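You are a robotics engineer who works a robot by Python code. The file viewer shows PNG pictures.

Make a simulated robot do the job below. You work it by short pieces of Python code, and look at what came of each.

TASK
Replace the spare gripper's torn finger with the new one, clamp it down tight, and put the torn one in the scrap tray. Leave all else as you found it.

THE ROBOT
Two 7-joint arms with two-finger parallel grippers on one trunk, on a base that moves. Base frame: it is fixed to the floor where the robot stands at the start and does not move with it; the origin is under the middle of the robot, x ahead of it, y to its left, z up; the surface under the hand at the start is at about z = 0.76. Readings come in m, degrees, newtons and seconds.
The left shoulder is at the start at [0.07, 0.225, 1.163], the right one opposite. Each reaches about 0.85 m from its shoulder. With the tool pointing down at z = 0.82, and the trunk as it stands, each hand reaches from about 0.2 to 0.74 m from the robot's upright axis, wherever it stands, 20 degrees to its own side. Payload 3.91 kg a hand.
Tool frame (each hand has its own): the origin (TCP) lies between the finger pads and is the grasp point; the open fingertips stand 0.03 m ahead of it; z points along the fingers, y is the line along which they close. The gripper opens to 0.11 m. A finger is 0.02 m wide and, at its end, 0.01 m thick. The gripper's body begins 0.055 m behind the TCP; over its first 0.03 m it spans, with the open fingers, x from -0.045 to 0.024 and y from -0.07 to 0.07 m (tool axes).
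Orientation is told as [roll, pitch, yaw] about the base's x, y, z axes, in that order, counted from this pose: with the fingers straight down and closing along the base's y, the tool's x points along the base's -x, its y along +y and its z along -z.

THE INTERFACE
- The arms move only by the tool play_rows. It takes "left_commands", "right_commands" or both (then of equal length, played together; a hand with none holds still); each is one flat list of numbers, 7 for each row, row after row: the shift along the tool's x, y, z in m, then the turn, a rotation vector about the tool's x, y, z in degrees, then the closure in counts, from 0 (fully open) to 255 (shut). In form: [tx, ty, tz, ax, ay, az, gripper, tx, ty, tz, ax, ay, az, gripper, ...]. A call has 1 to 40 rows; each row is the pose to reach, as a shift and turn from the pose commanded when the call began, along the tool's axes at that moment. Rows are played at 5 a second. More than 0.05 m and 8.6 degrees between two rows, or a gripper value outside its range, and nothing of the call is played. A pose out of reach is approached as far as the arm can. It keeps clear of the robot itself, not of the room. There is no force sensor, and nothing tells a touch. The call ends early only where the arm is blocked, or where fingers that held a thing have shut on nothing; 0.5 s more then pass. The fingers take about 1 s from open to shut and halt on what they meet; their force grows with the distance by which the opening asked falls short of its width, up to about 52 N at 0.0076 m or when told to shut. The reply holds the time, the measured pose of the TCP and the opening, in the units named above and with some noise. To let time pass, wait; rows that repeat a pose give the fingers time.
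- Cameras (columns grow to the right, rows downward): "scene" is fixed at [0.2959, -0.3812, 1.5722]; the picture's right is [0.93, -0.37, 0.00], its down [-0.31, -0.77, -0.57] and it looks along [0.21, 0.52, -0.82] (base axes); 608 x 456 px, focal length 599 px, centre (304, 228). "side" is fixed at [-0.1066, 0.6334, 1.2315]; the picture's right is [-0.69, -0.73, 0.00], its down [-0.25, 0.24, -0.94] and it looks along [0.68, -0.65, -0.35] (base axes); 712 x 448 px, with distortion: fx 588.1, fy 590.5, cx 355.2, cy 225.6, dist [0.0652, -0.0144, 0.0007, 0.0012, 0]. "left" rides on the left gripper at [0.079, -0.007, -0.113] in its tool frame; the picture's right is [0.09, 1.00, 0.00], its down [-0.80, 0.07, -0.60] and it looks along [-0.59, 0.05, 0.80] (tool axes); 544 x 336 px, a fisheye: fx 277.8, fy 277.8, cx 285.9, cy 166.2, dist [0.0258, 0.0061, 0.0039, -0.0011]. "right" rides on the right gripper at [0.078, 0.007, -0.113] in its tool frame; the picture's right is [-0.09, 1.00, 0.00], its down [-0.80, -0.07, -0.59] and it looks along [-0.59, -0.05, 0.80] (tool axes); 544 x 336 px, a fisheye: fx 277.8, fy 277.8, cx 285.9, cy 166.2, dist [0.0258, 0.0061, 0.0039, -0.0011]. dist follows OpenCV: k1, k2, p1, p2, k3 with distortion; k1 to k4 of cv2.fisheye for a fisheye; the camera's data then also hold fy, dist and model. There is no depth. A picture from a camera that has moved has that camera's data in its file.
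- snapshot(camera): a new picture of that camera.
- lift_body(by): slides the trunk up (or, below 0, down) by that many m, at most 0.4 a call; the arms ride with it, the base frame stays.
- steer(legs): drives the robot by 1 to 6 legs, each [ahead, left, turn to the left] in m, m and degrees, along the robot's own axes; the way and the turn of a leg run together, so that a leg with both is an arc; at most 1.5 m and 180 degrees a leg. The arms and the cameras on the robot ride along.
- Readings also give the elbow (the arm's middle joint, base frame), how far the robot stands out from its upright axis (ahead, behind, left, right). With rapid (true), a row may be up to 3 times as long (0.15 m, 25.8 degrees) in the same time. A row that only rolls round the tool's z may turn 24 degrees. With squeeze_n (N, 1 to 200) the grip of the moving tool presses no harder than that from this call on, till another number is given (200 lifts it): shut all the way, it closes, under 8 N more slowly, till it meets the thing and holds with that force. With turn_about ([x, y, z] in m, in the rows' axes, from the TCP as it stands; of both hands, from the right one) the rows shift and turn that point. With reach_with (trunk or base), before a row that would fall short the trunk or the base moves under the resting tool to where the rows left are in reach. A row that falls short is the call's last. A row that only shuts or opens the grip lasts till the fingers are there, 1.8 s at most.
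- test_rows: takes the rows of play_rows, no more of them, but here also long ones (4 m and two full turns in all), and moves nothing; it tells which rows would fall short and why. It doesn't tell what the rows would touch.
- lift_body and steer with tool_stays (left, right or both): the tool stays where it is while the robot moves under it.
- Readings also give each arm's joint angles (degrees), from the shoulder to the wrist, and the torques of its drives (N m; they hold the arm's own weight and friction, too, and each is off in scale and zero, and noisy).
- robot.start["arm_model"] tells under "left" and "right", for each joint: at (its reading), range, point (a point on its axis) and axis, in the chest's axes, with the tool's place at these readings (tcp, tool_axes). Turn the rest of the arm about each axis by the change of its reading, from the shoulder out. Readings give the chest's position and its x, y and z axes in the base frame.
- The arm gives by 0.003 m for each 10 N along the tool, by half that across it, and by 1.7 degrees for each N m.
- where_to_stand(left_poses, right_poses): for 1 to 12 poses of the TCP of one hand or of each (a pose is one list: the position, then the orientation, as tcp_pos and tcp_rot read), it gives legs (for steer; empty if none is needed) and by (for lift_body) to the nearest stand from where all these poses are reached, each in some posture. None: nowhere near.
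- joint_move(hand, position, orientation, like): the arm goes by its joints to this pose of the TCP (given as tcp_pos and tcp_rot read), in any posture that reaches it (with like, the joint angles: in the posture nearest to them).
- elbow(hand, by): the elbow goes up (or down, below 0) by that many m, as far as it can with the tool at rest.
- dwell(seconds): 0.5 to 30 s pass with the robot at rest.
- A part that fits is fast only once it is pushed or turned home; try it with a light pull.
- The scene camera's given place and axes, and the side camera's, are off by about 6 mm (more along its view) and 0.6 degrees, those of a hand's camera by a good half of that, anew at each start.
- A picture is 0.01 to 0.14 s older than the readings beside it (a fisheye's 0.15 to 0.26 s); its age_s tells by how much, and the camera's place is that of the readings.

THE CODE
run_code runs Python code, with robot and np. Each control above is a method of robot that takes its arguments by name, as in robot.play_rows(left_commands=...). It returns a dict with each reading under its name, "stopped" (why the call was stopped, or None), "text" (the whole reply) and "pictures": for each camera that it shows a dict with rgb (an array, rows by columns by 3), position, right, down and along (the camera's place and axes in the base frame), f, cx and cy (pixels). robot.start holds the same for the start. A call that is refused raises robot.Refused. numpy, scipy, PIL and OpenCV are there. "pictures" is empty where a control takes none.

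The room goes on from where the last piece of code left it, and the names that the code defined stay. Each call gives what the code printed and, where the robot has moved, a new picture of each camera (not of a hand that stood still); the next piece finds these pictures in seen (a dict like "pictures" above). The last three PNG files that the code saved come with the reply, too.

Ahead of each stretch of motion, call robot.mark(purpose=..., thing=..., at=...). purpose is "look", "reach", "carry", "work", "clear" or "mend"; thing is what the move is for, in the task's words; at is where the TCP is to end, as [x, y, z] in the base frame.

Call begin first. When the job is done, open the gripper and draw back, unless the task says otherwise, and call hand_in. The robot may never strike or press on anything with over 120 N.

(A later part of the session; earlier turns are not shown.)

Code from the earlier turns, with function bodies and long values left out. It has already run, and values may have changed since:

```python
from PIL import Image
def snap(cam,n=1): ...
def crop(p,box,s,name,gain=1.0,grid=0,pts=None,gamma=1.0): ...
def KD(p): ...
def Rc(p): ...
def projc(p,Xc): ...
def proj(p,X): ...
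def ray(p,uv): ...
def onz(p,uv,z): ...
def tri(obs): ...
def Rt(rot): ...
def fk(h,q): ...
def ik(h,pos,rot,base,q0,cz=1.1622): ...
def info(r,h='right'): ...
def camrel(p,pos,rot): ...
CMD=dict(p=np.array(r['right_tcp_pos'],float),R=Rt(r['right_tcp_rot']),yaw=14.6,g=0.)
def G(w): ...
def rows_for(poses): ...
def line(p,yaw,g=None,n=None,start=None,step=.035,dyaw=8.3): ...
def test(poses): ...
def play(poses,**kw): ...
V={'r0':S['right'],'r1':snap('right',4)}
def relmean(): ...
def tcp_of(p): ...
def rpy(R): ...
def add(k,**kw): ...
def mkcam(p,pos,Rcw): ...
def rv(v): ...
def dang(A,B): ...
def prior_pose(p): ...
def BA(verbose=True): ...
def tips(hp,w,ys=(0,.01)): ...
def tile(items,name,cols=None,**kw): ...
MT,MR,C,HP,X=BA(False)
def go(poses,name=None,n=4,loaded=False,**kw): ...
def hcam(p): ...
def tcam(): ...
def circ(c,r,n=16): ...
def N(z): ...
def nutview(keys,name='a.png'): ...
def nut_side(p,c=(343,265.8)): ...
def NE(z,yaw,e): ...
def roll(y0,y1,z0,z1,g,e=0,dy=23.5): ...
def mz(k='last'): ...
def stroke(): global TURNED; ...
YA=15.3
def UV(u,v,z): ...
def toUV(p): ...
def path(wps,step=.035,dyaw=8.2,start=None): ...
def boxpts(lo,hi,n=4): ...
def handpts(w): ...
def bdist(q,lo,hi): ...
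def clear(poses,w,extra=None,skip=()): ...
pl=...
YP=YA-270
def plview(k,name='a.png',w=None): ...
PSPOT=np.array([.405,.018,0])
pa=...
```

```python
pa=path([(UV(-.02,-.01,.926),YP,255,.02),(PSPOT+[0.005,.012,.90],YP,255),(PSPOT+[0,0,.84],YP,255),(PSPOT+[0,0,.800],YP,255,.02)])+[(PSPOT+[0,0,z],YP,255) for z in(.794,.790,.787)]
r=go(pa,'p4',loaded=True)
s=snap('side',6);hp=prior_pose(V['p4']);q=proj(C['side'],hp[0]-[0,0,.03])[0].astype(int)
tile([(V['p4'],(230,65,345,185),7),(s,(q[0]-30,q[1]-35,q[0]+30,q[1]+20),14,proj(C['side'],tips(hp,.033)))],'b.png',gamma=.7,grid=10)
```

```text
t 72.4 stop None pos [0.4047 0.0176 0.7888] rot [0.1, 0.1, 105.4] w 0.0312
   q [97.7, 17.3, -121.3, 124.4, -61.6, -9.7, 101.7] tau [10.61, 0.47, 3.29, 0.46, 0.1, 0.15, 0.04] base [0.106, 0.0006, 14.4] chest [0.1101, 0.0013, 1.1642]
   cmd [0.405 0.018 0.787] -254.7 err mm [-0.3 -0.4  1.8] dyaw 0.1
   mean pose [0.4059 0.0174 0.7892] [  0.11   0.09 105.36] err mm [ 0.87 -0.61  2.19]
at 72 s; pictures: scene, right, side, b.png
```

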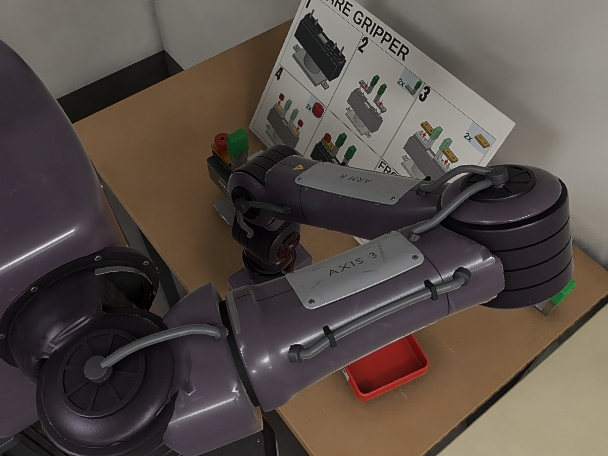

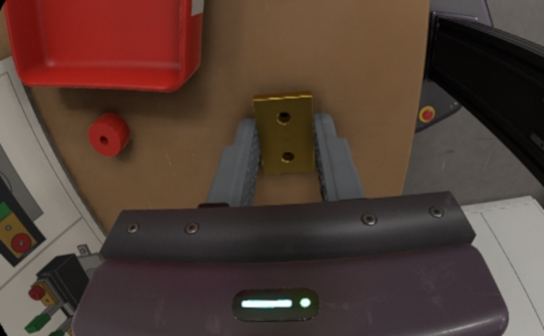

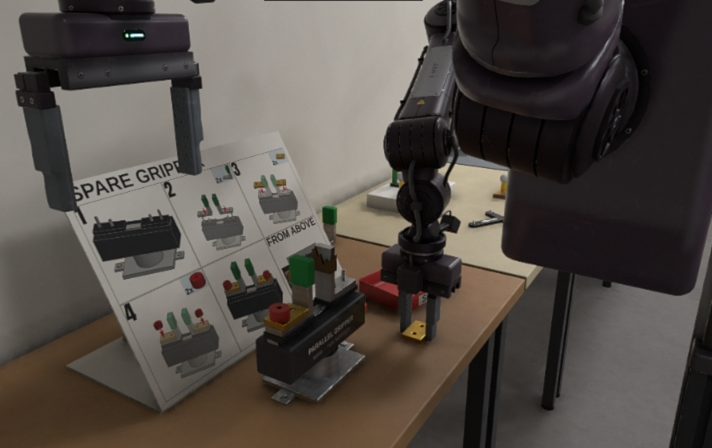

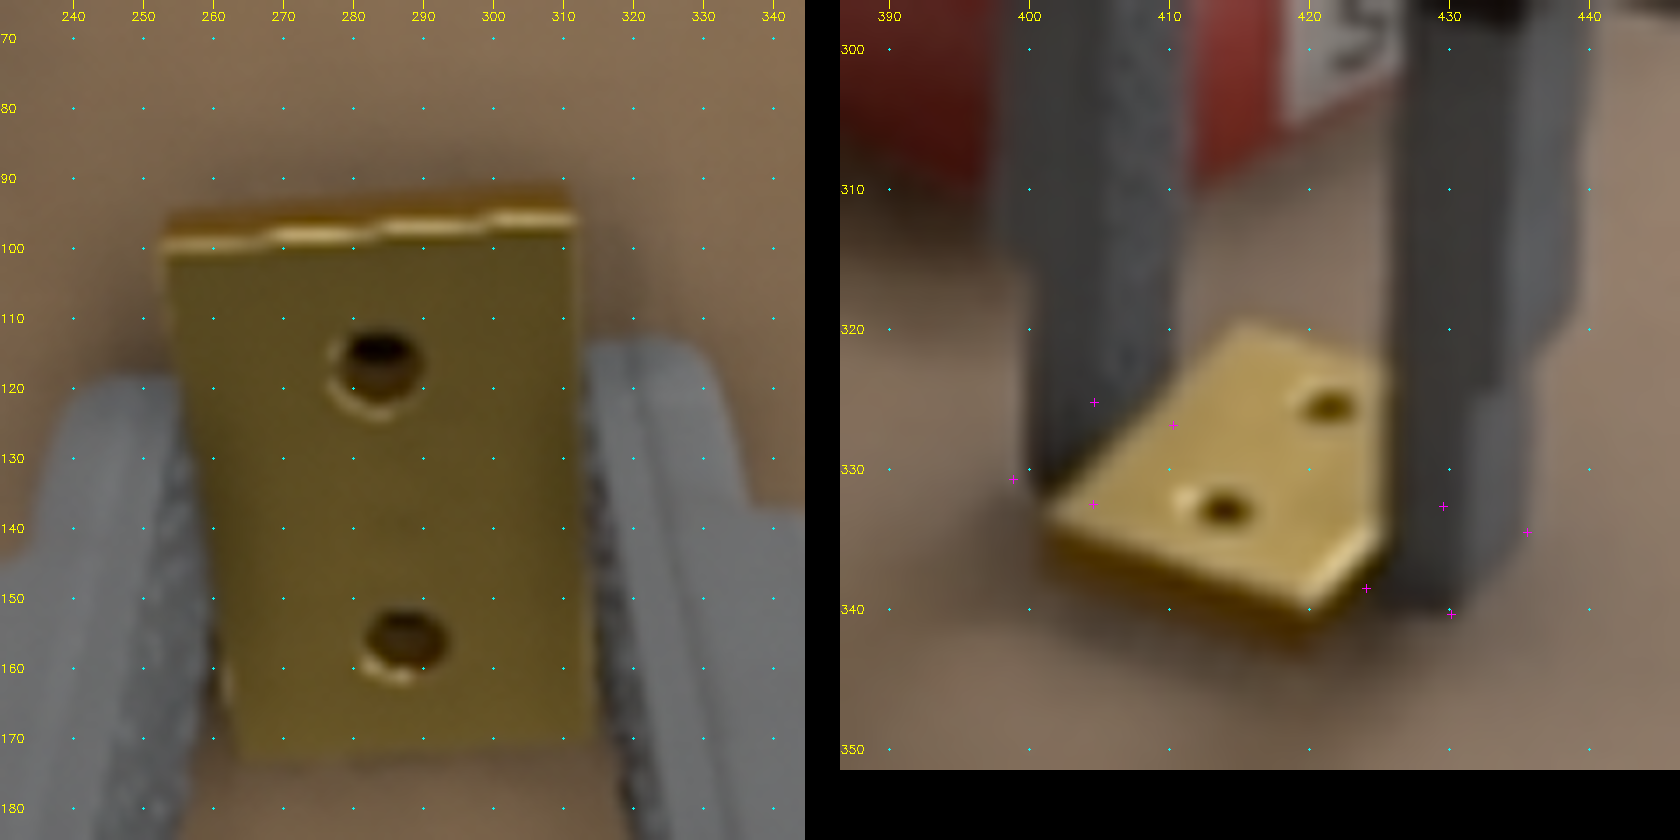

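```python
YF=YA-180
print(toUV(X['tornTop']),toUV(X['greenTop']),toUV(X['pinR']))
robot.mark(purpose='clear',thing='clamp plate',at=list(PSPOT+[0,0,.789]))
r=go([(PSPOT+[0,0,.789],YP,255),(PSPOT+[0,0,.789],YP,G(.044))],'p5',loaded=True)
pa=path([(PSPOT+[0,0,.83],YP,G(.044),.025),(PSPOT+[.01,.02,.93],YP+25,G(.04)),(UV(.01,-.012,.985),YF-18,G(.032)),(UV(.0465,0,.972),YF,G(.032),.02)])
clear(pa,.044)
robot.mark(purpose='reach',thing='torn finger',at=list(UV(.0465,0,.933)))
r=go(pa,'f0')
ft=[UV(u,v,z) for u in(-.013,.052) for v in(-.013,.013) for z in(.867,.859)]+[UV(0,0,.867),UV(0,0,.882),UV(.026,0,.874)]+[UV(u,v,.935) for u in(.041,.052) for v in(-.013,.013)]
def fview(k,name='a.png',box=(215,50,400,175),s=6):
    p=dict(V[k],loaded=True);sd=snap('side',6);V[k]['side']=sd
    tile([(p,box,s,proj(hcam(p),ft)),(sd,(295,225,375,315),8,proj(C['side'],ft))],name,gamma=.7,grid=10)
fview('f0')
```

```text
[[ 0.0465 -0.0003  0.9347]] [[ 0.0969 -0.0001  0.9352]] [[ 0.0259 -0.      0.8741]]
t 73.2 stop None pos [0.404  0.0177 0.7901] rot [0.2, 0.2, 105.4] w 0.0443
   q [97.7, 17.3, -121.2, 124.8, -61.8, -9.7, 102.1] tau [11.99, 0.36, 4.19, 0.9, -0.14, 0.27, 0.02] base [0.106, 0.0006, 14.4] chest [0.1108, 0.0012, 1.1635]
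   cmd [0.405 0.018 0.789] -254.7 err mm [-1.  -0.3  1.1] dyaw 0.1
   mean pose [0.4042 0.0173 0.7899] [  0.16   0.19 105.43] err mm [-0.79 -0.73  0.92]
14 rows {'spare': (0.0286, 'body', 0), 'stack': (0.0322, 'body', 0), 'stud': (0.0441, 'body', 0), 'upR': (0.0132, 'fing', 12), 'upL': (0.0116, 'fing', 13), 'tray': (0.0326, 'fing', 0), 'board': (0.1473, 'fing', 0)}
t 76.5 stop None pos [0.4438 0.1733 0.9689] rot [0.1, -0.1, -164.5] w 0.0315
   q [124.0, -1.8, -107.7, 102.0, -64.1, 29.3, 14.3] tau [11.97, 5.62, 4.59, -3.45, 0.02, 0.0, 0.13] base [0.106, 0.0006, 14.4] chest [0.1103, 0.0019, 1.1626]
   cmd [0.4439 0.1714 0.972 ] -164.7 err mm [-0.1  1.9 -3.1] dyaw 0.2
   mean pose [0.4446 0.173  0.9694] [   0.11   -0.11 -164.53] err mm [ 0.68  1.63 -2.58]
at 76 s; pictures: scene, right, side
```

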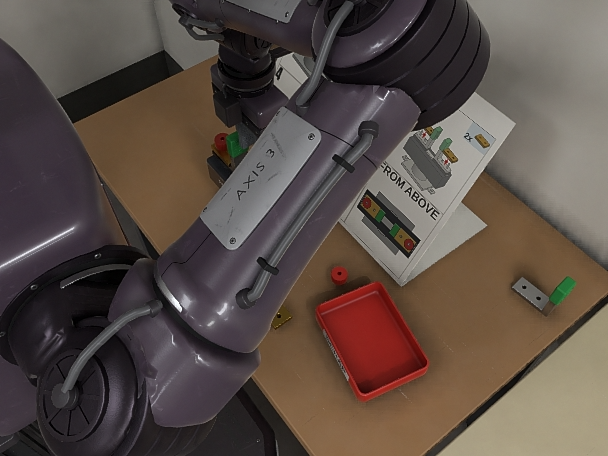

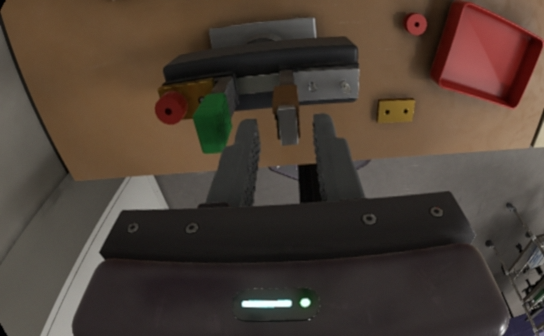

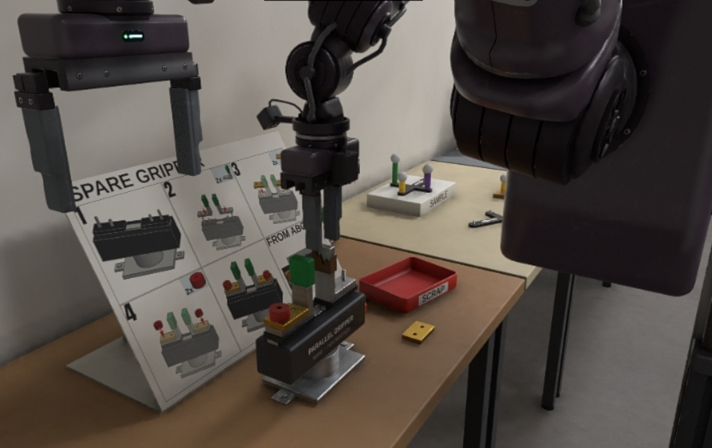

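```python
fview('f0','f0.png')
r=go(line(UV(.0465,0,.9335),YF,n=3)+[(UV(.0465,0,.9335),YF,255)],'f1',loaded=True)
fview('f1','f1.png')
```

```text
t 78.3 stop None pos [0.443  0.1716 0.9322] rot [0.1, -0.1, -164.7] w 0.0146
   q [120.7, -3.4, -111.2, 102.2, -60.9, 25.1, 15.5] tau [12.38, 5.1, 4.34, -3.07, -0.09, 0.12, 0.09] base [0.106, 0.0006, 14.4] chest [0.1104, 0.0015, 1.1621]
   cmd [0.4439 0.1714 0.9335] -164.7 err mm [-0.9  0.2 -1.3] dyaw 0.0
   mean pose [0.4443 0.1716 0.9314] [   0.05   -0.08 -164.67] err mm [ 0.4   0.2  -2.11]
at 78 s; pictures: scene, right, side
```

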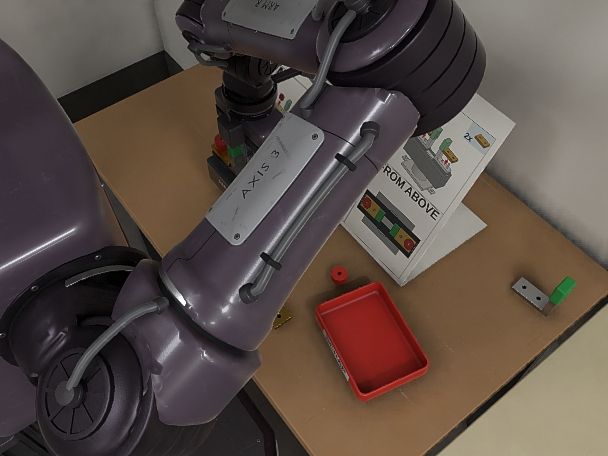

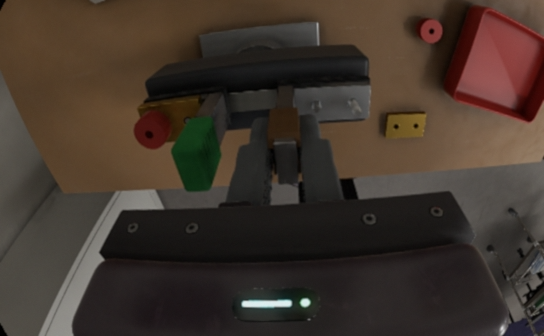

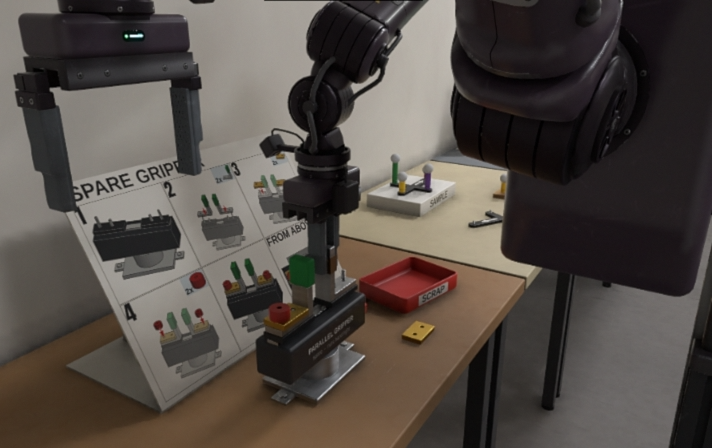

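View /workdir/runs/start0/f1.png

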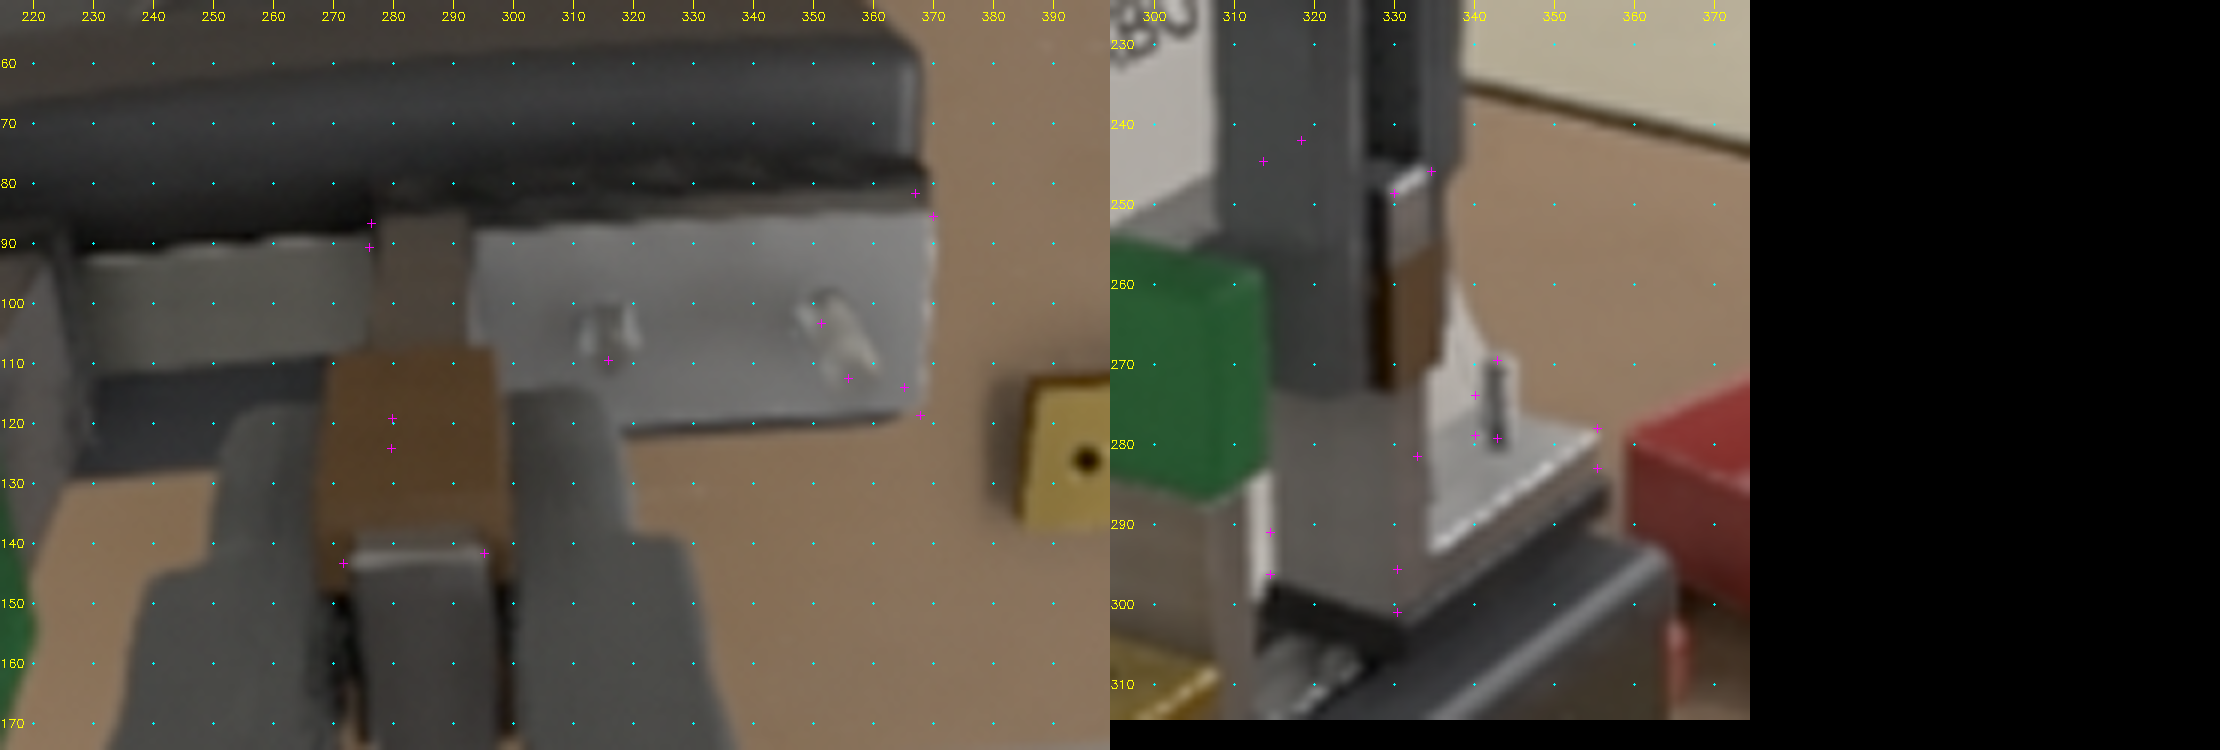

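```python
def tile(items,name,cols=None,**kw):
    ims=[]
    for it in items:
        p,box,s=it[:3]
        crop(p,box,s,'/tmp/_t.bmp',pts=it[3] if len(it)>3 else None,**kw); ims.append(np.array(Image.open('/tmp/_t.bmp')))
    cols=cols or len(ims);rows=[]
    for j in range(0,len(ims),cols):
        H=max(i.shape[0] for i in ims[j:j+cols]);rows.append(np.hstack([np.pad(i,((0,H-i.shape[0]),(0,0),(0,0))) for i in ims[j:j+cols]]))
    Wd=max(i.shape[1] for i in rows)
    Image.fromarray(np.vstack([np.pad(i,((0,0),(0,Wd-i.shape[1]),(0,0))) for i in rows])).save(name)
TRAY=np.array([.517,-.088,0])
robot.mark(purpose='carry',thing='torn finger',at=[.517,-.068,.836])
r=go([(UV(.0465,0,z),YF,255) for z in(.936,.940,.946,.954,.963)],'f2',loaded=True)
fview('f2','f2.png')
```

```text
t 79.8 stop None pos [0.4428 0.1694 0.9628] rot [0.1, -0.1, -164.7] w 0.0146
   q [123.7, -1.9, -108.5, 102.4, -63.2, 28.6, 14.9] tau [12.48, 4.67, 4.25, -4.03, -0.17, 0.24, 0.03] base [0.106, 0.0006, 14.4] chest [0.1105, 0.0009, 1.1624]
   cmd [0.4439 0.1714 0.963 ] -164.7 err mm [-1.1 -2.  -0.2] dyaw 0.0
   mean pose [0.4442 0.1699 0.9625] [   0.08   -0.1  -164.7 ] err mm [ 0.31 -1.48 -0.53]
at 80 s; pictures: scene, right, side, f2.png
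```

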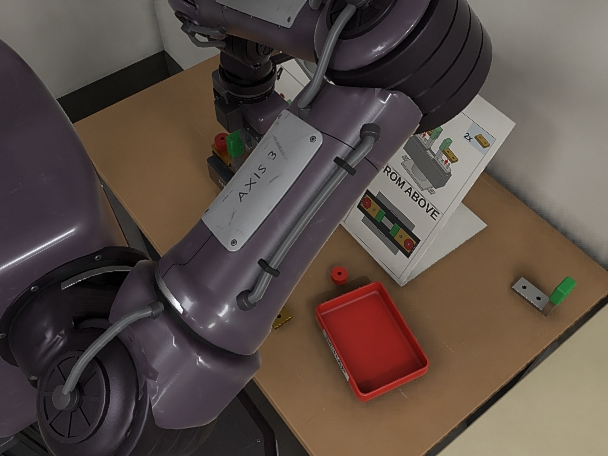

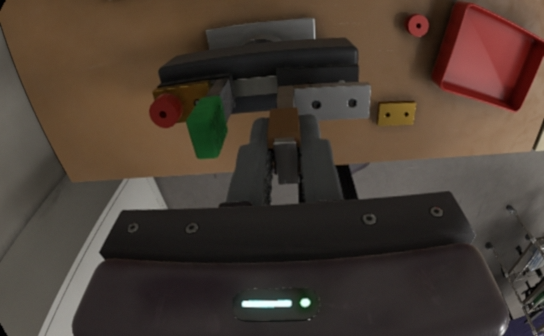

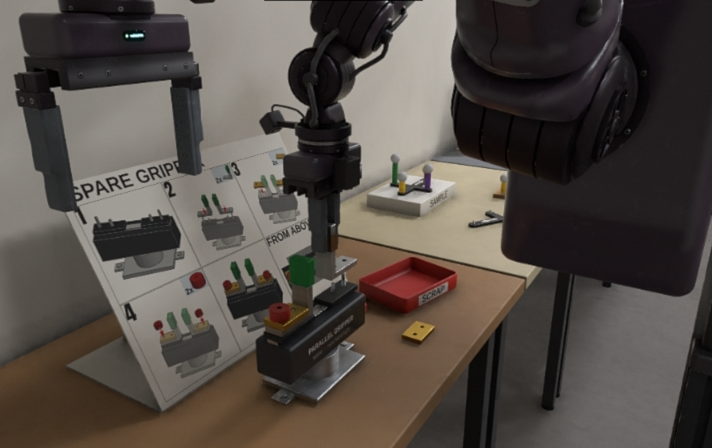

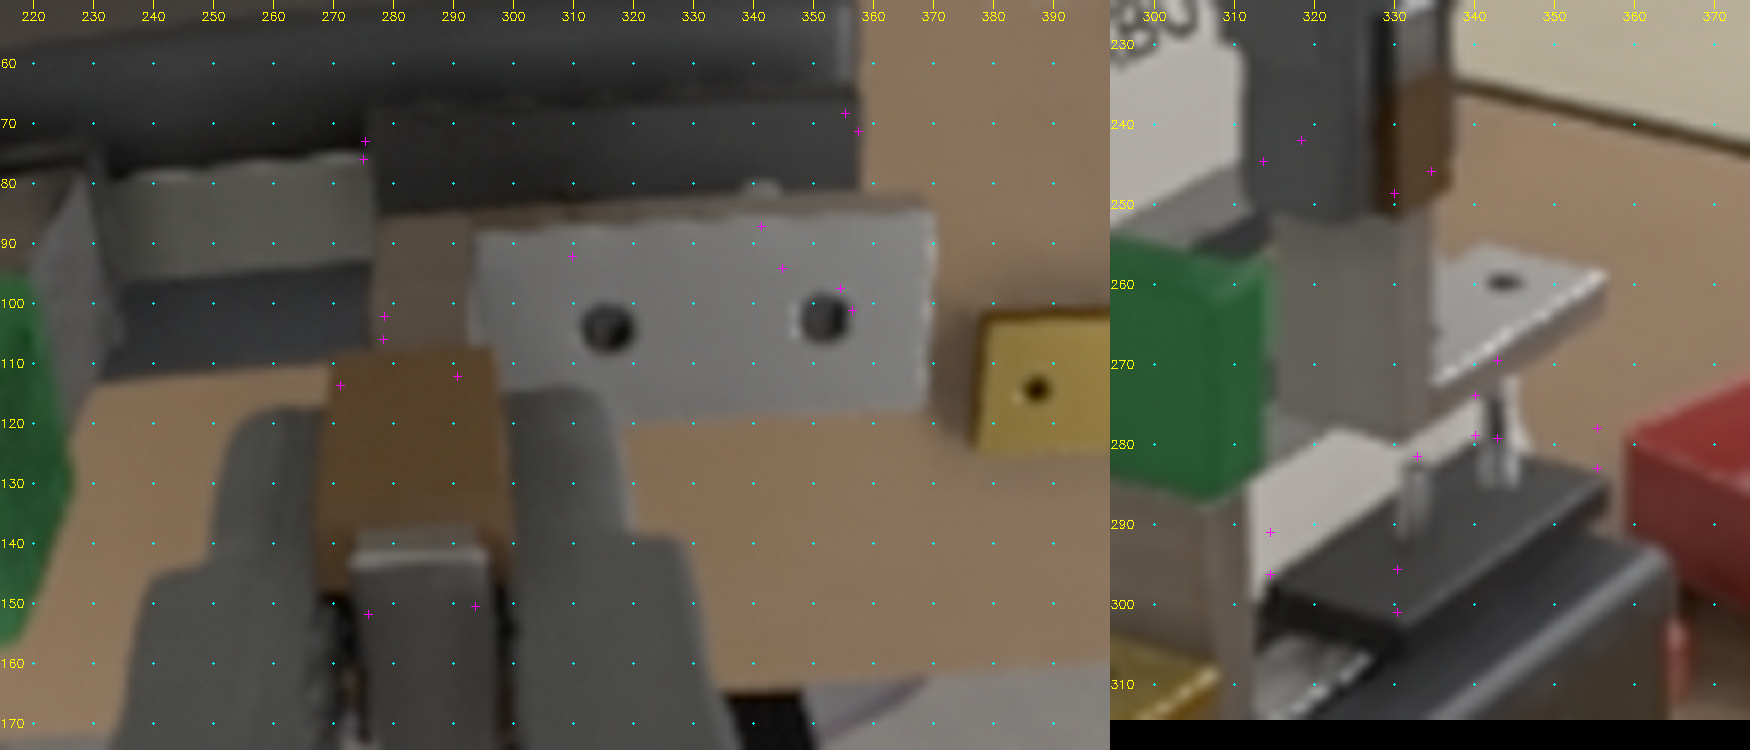

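```python
hc=hcam(V['f2'])
for a,b in [((316.5,308.5),(434,80)),((378,282),(455,3)),((361,398),(520,110))]: print(tri([(C['scene'],a),(hc,b)]))
cs=[onz(C['scene'],uv,.785) for uv in [(316,308),(379,281),(429,366),(360,399)]];print(cs,np.mean(cs,0))
TC=np.mean(cs,0)*[1,1,0];YT=-240.
TP=TC-.027*(Rt([0,0,YT])@[0,1,0])
FING=np.r_[boxpts([-.013,-.006,.066],[.013,.06,.074]),boxpts([-.015,-.008,-.004],[.015,.008,.07])]
pa=path([(UV(.025,0,.973),YF,255,.02),(UV(-.06,0,.972),YF-20,255),(TP+[-.005,.025,.93],YT+12,255),(TP+[0,0,.875],YT,255),(TP+[0,0,.845],YT,255,.02)])+[(TP+[0,0,z],YT,255) for z in(.839,.8345)]
clear(pa,.016,extra=FING);test(pa);print(TP)
robot.mark(purpose='carry',thing='torn finger',at=list(TP+[0,0,.835]))
r=go(pa,'t0',loaded=True)
```

```text
(array([ 0.4636, -0.0095,  0.7753]), [[0.7, -0.0], [-0.6, 0.7]])
(array([ 0.5639, -0.0026,  0.774 ]), [[-2.0, 0.6], [1.5, -2.1]])
(array([ 0.467 , -0.1608,  0.7885]), [[2.8, -0.5], [-1.7, 1.8]])
[array([ 0.4602, -0.0126,  0.785 ]), array([ 0.5656, -0.007 ,  0.785 ]), array([ 0.57  , -0.1539,  0.785 ]), array([ 0.4622, -0.1598,  0.785 ])] [ 0.5145 -0.0833  0.785 ]
15 rows {'spare': (0.0425, 'load', 0), 'stack': (0.0235, 'load', 0), 'stud': (0.0132, 'load', 1), 'upR': (0.0011, 'load', 0), 'upL': (0.0414, 'fing', 0), 'tray': (0.0, 'load', 12), 'board': (0.0712, 'load', 14)}
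every row is in reach
[ 0.5379 -0.0698  0.    ]
t 83.0 stop None pos [ 0.5366 -0.0697  0.8362] rot [0.0, 0.1, 119.9] w 0.0146
   q [109.6, 40.7, -126.5, 118.7, -62.7, 2.0, 58.5] tau [10.72, -1.92, 3.61, -0.62, 0.09, -0.06, 0.1] base [0.106, 0.0006, 14.4] chest [0.1107, 0.0003, 1.1635]
   cmd [ 0.5379 -0.0698  0.8345] -240.0 err mm [-1.3  0.1  1.7] dyaw -0.1
   mean pose [ 0.5369 -0.0696  0.8361] [  0.04   0.11 119.9 ] err mm [-0.95  0.2   1.62]
at 83 s; pictures: scene, right, side
```

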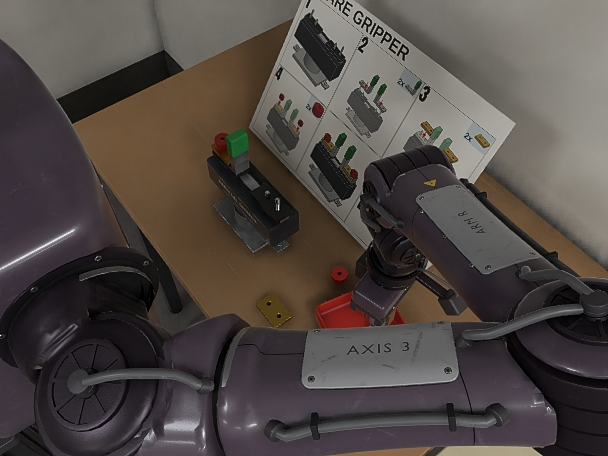

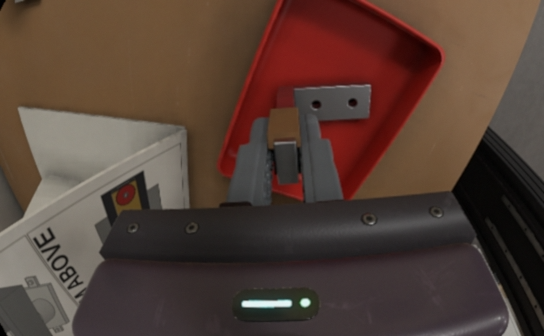

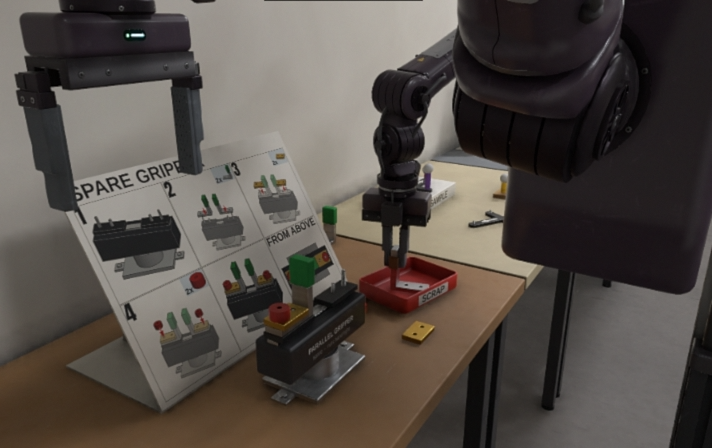

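```python
SB={'scene':snap('scene',8),'side':snap('side',8),'left':snap('left',8)}
h1=onz(C['scene'],(523.7,286.8),.767);h2=onz(C['scene'],(538,297.9),.767)
e1=onz(C['scene'],(511.3,286.8),.767);e2=onz(C['scene'],(541,310.2),.767)
d=(e2-e1)/np.linalg.norm(e2-e1);print(h1,h2,np.linalg.norm(h2-h1),np.degrees(np.arctan2(d[0],-d[1])),np.degrees(np.arctan2((h2-h1)[0],-(h2-h1)[1])))
NF=(h1+h2)/2+.0335*d;print(NF,onz(C['scene'],(566,284.5),.8375))
YN=np.degrees(np.arctan2(d[0],-d[1]))-360;NF[2]=0
robot.mark(purpose='clear',thing='torn finger',at=list(TP+[0,0,.835]))
r=go([(CMD['p'],YT,G(.036))],'t1',loaded=True)
pa=path([(TP+[0,0,.875],YT,G(.036),.025),(TP+[.05,-.03,.895],YT-25,G(.036)),(NF+[-.04,0,.895],YN+12,G(.036)),(NF+[0,0,.877],YN,G(.036),.025)])
clear(pa,.036);test(pa)
robot.mark(purpose='reach',thing='new finger',at=list(NF+[0,0,.833]))
r=go(pa,'g0')
def NFm(c,yaw):
    R=Rt([0,0,yaw]);return [c+R@[x,y,0]+[0,0,z] for x,y,z in [(0,.0205,.767),(0,.0465,.767),(.013,.0595,.767),(-.013,.0595,.767),(.013,.0055,.767),(.013,-.0055,.759)]+[(a,b,.838) for a in(.015,-.015) for b in(.0075,-.0075)]]
hc=hcam(dict(V['g0'],loaded=True))
tile([(V['g0'],(235,50,385,175),9,proj(hc,NFm(NF,YN)))],'g0.png',gamma=.7,grid=10)
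```

```text
[ 0.7717 -0.0918  0.767 ] [ 0.7807 -0.1161  0.767 ] 0.025990930485082053 20.280972977675454 20.430375319616193
[ 0.7878 -0.1354  0.767 ] [ 0.787  -0.1362  0.8375]
t 83.9 stop None pos [ 0.5369 -0.0688  0.8337] rot [0.1, 0.1, 119.9] w 0.0359
   q [109.3, 40.6, -126.6, 118.6, -62.6, 1.7, 58.5] tau [12.17, -2.11, 4.7, -0.2, -0.1, 0.03, 0.11] base [0.106, 0.0006, 14.4] chest [0.1118, 0.0, 1.1638]
   cmd [ 0.5379 -0.0698  0.8345] -240.0 err mm [-1.   1.  -0.8] dyaw -0.1
   mean pose [ 0.5372 -0.0693  0.8331] [  0.19   0.19 119.87] err mm [-0.65  0.58 -1.41]
15 rows {'spare': (0.151, 'body', 0), 'stack': (0.1533, 'body', 0), 'stud': (0.1645, 'body', 0), 'upR': (0.1999, 'body', 0), 'upL': (0.2482, 'body', 0), 'tray': (0.0381, 'fing', 0), 'board': (0.0673, 'body', 11)}
every row is in reach
t 87.4 stop None pos [ 0.7881 -0.1367  0.8783] rot [0.0, 0.0, 20.3] w 0.0359
   q [101.3, 28.0, -122.3, 54.1, -73.2, 23.7, 111.1] tau [18.66, -0.82, 3.61, -3.02, -0.03, 0.06, 0.13] base [0.106, 0.0006, 14.4] chest [0.1123, 0.0007, 1.1625]
   cmd [ 0.7878 -0.1354  0.877 ] -339.7 err mm [ 0.3 -1.3  1.3] dyaw 0.0
   mean pose [ 0.7887 -0.1358  0.8783] [ 0.09  0.   20.27] err mm [ 0.87 -0.48  1.29]
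at 87 s; pictures: scene, right, side, g0.png
```

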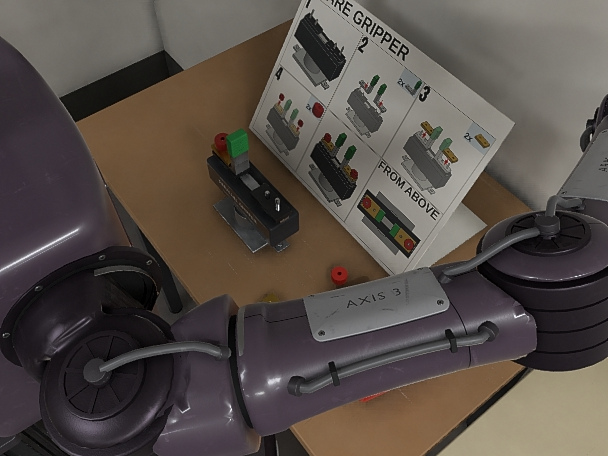

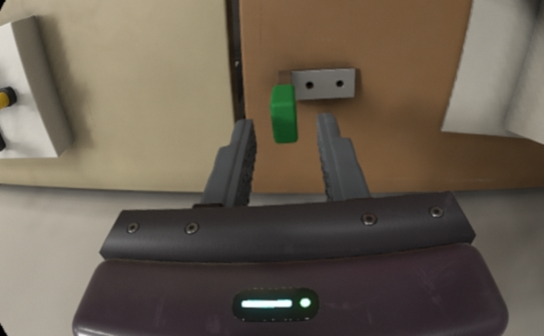

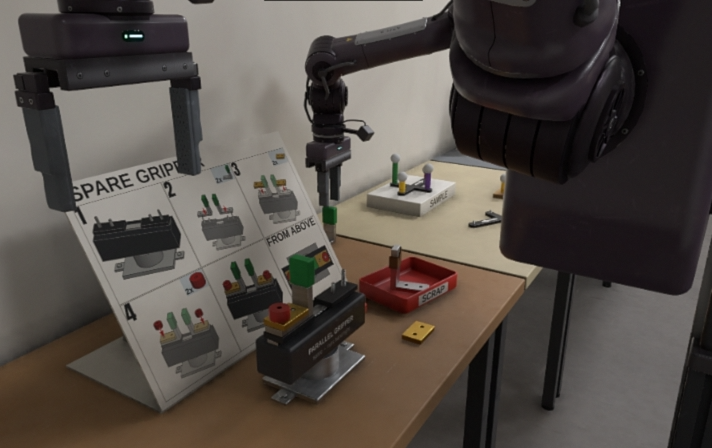

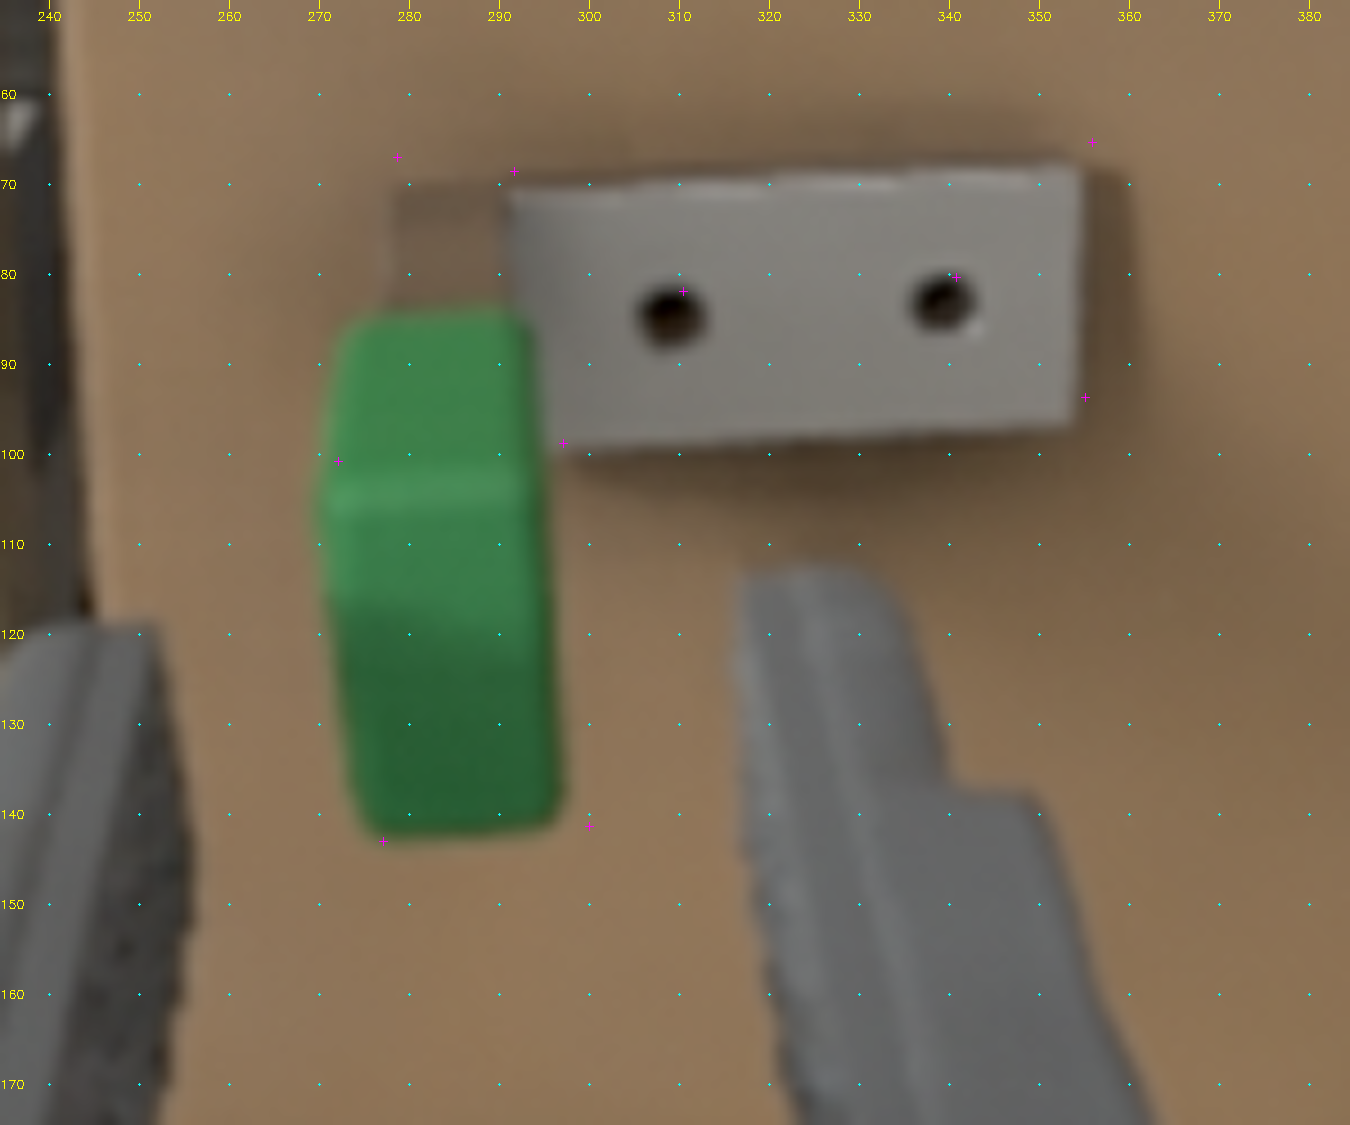

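```python
h1=onz(hc,(339.2,83.1),.767);h2=onz(hc,(309.1,84.7),.767);d2=(h2-h1)/np.linalg.norm(h2-h1)
print(h1,h2,np.linalg.norm(h2-h1),np.degrees(np.arctan2(d2[0],-d2[1])))
NF=(h1+h2)/2+.0335*d;NF[2]=0;print(NF)
r=go(line(NF+[0,0,.833],YN,G(.028),n=3),'g1')
r=go([(CMD['p'],YN,255)],'g2',loaded=True)
REFH=[(315.8,104.3),(351.6,102.5)]
tile([(V[k],(255,70,380,160),7,REFH) for k in('g1','g2')],'g2.png',gamma=.7,grid=10)
```

```text
[ 0.7745 -0.0921  0.767 ] [ 0.7835 -0.1165  0.767 ] 0.02594313544587951 20.18362293660253
[ 0.7906 -0.1357  0.    ]
t 88.7 stop None pos [ 0.7915 -0.1354  0.8335] rot [-0.1, 0.1, 20.3] w 0.0278
   q [95.5, 26.1, -122.4, 49.5, -69.4, 22.9, 110.5] tau [18.58, -0.58, 3.08, -2.71, -0.11, 0.17, 0.05] base [0.106, 0.0006, 14.4] chest [0.1118, 0.0003, 1.1625]
   cmd [ 0.7906 -0.1357  0.833 ] -339.7 err mm [0.9 0.3 0.5] dyaw 0.0
   mean pose [ 0.7919 -0.1357  0.8329] [-0.05  0.06 20.3 ] err mm [ 1.29  0.02 -0.11]
t 89.5 stop None pos [ 0.7921 -0.1357  0.8337] rot [0.1, 0.2, 20.2] w 0.0147
   q [95.6, 26.2, -122.5, 49.5, -69.5, 23.0, 110.4] tau [18.06, -0.63, 3.3, -3.11, -0.06, 0.21, 0.02] base [0.106, 0.0006, 14.4] chest [0.1118, 0.0004, 1.1625]
   cmd [ 0.7906 -0.1357  0.833 ] -339.7 err mm [1.5 0.  0.7] dyaw -0.1
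   mean pose [ 0.7919 -0.1359  0.8334] [ 0.1   0.18 20.27] err mm [ 1.3  -0.2   0.43]
at 90 s; pictures: scene, right, side, g2.png
```

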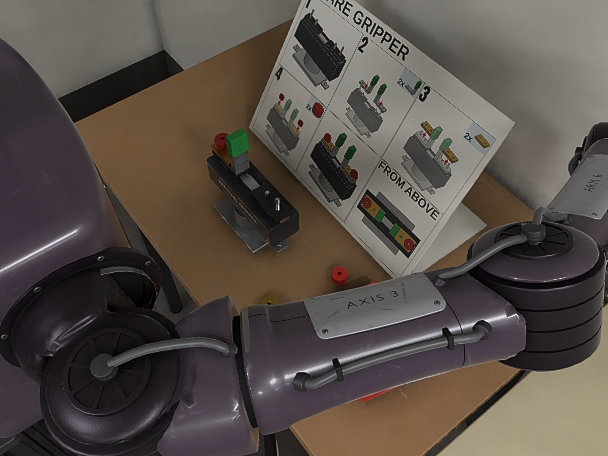

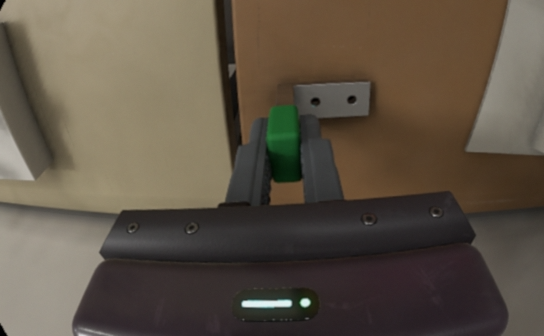

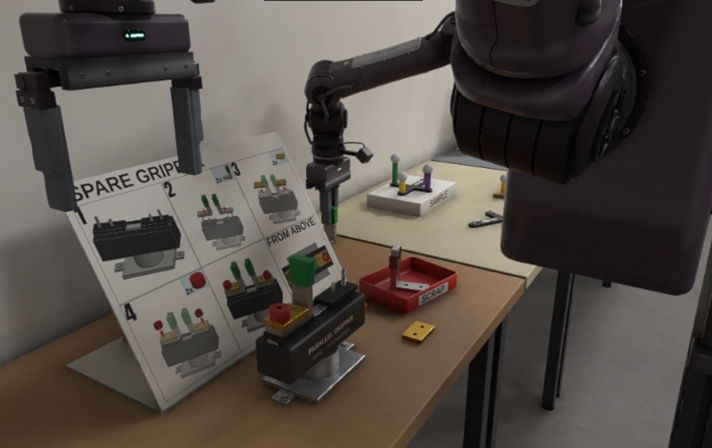

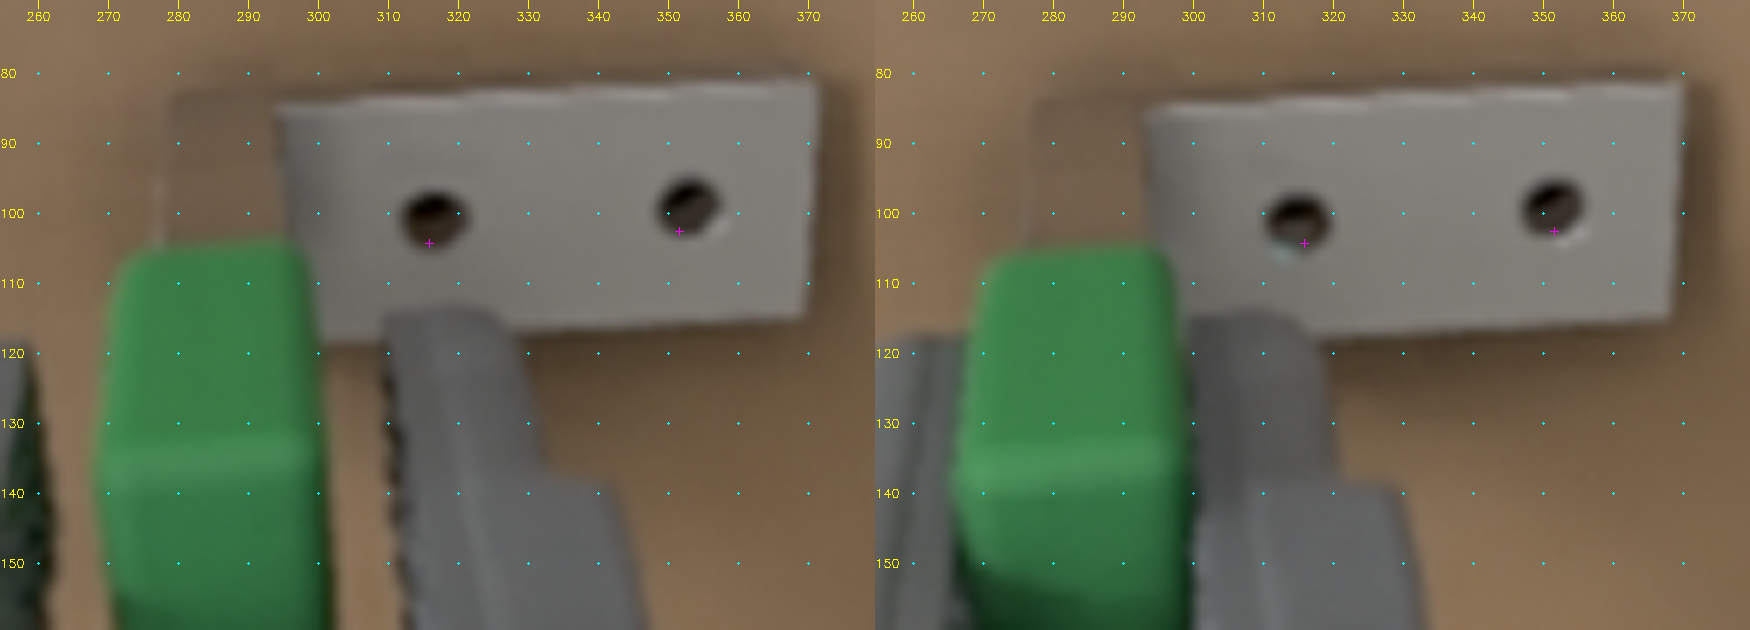

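```python
def intool(uv,z): return onz(tcam(),uv,z)
print('ref',[intool(uv,.0658) for uv in REFH]);HN=[intool(uv,.0662) for uv in[(315.1,101.4),(351.3,99.3)]];print('new',HN)
def target(holes,yaw,z):
    R=Rt([0,0,yaw]);p=UV(.013,0,0)-R@np.mean(holes,0);p[2]=z;return p
TG=target(HN,YF,.962);print(TG,toUV(TG))
pa=path([(NF+[0,0,.875],YN,255,.02),(np.array([.70,-.135,.96]),YN+35,255),(np.array([.55,-.06,.98]),YN+100,255),(UV(-.03,.01,.978),YF-18,255),(TG+[0,0,.008],YF,255,.025),(TG,YF,255,.008)])
clear(pa,.016,extra=FING,skip=('upR','stack'));test(pa)
robot.mark(purpose='carry',thing='new finger',at=[TG[0],TG[1],.932])
r=go(pa,'i0')
fview('i0','i0.png')
```

```text
ref [array([-0.0002,  0.0213,  0.0658]), array([-0.0003,  0.047 ,  0.0658])]
new [array([0.0019, 0.0209, 0.0662]), array([0.002 , 0.0468, 0.0662])]
[0.4419 0.1712 0.962 ] [[ 0.0468 -0.002   0.962 ]]
26 rows {'spare': (0.032, 'load', 25), 'stud': (0.0062, 'load', 25), 'upL': (0.0242, 'fing', 25), 'tray': (0.1073, 'load', 8), 'board': (0.0751, 'body', 4)}
every row is in reach
t 95.2 stop None pos [0.4392 0.1724 0.9632] rot [-0.2, 0.0, -164.8] w 0.0147
   q [125.5, -2.7, -109.6, 103.0, -60.7, 29.6, 16.7] tau [12.21, 4.6, 4.4, -4.3, -0.1, 0.07, 0.12] base [0.106, 0.0006, 14.4] chest [0.1113, 0.0006, 1.1618]
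   cmd [0.4419 0.1712 0.962 ] -164.7 err mm [-2.7  1.2  1.2] dyaw -0.1
   mean pose [0.44   0.1723 0.9628] [  -0.19    0.   -164.78] err mm [-1.98  1.07  0.76]
at 95 s; pictures: scene, right, side, i0.png
```

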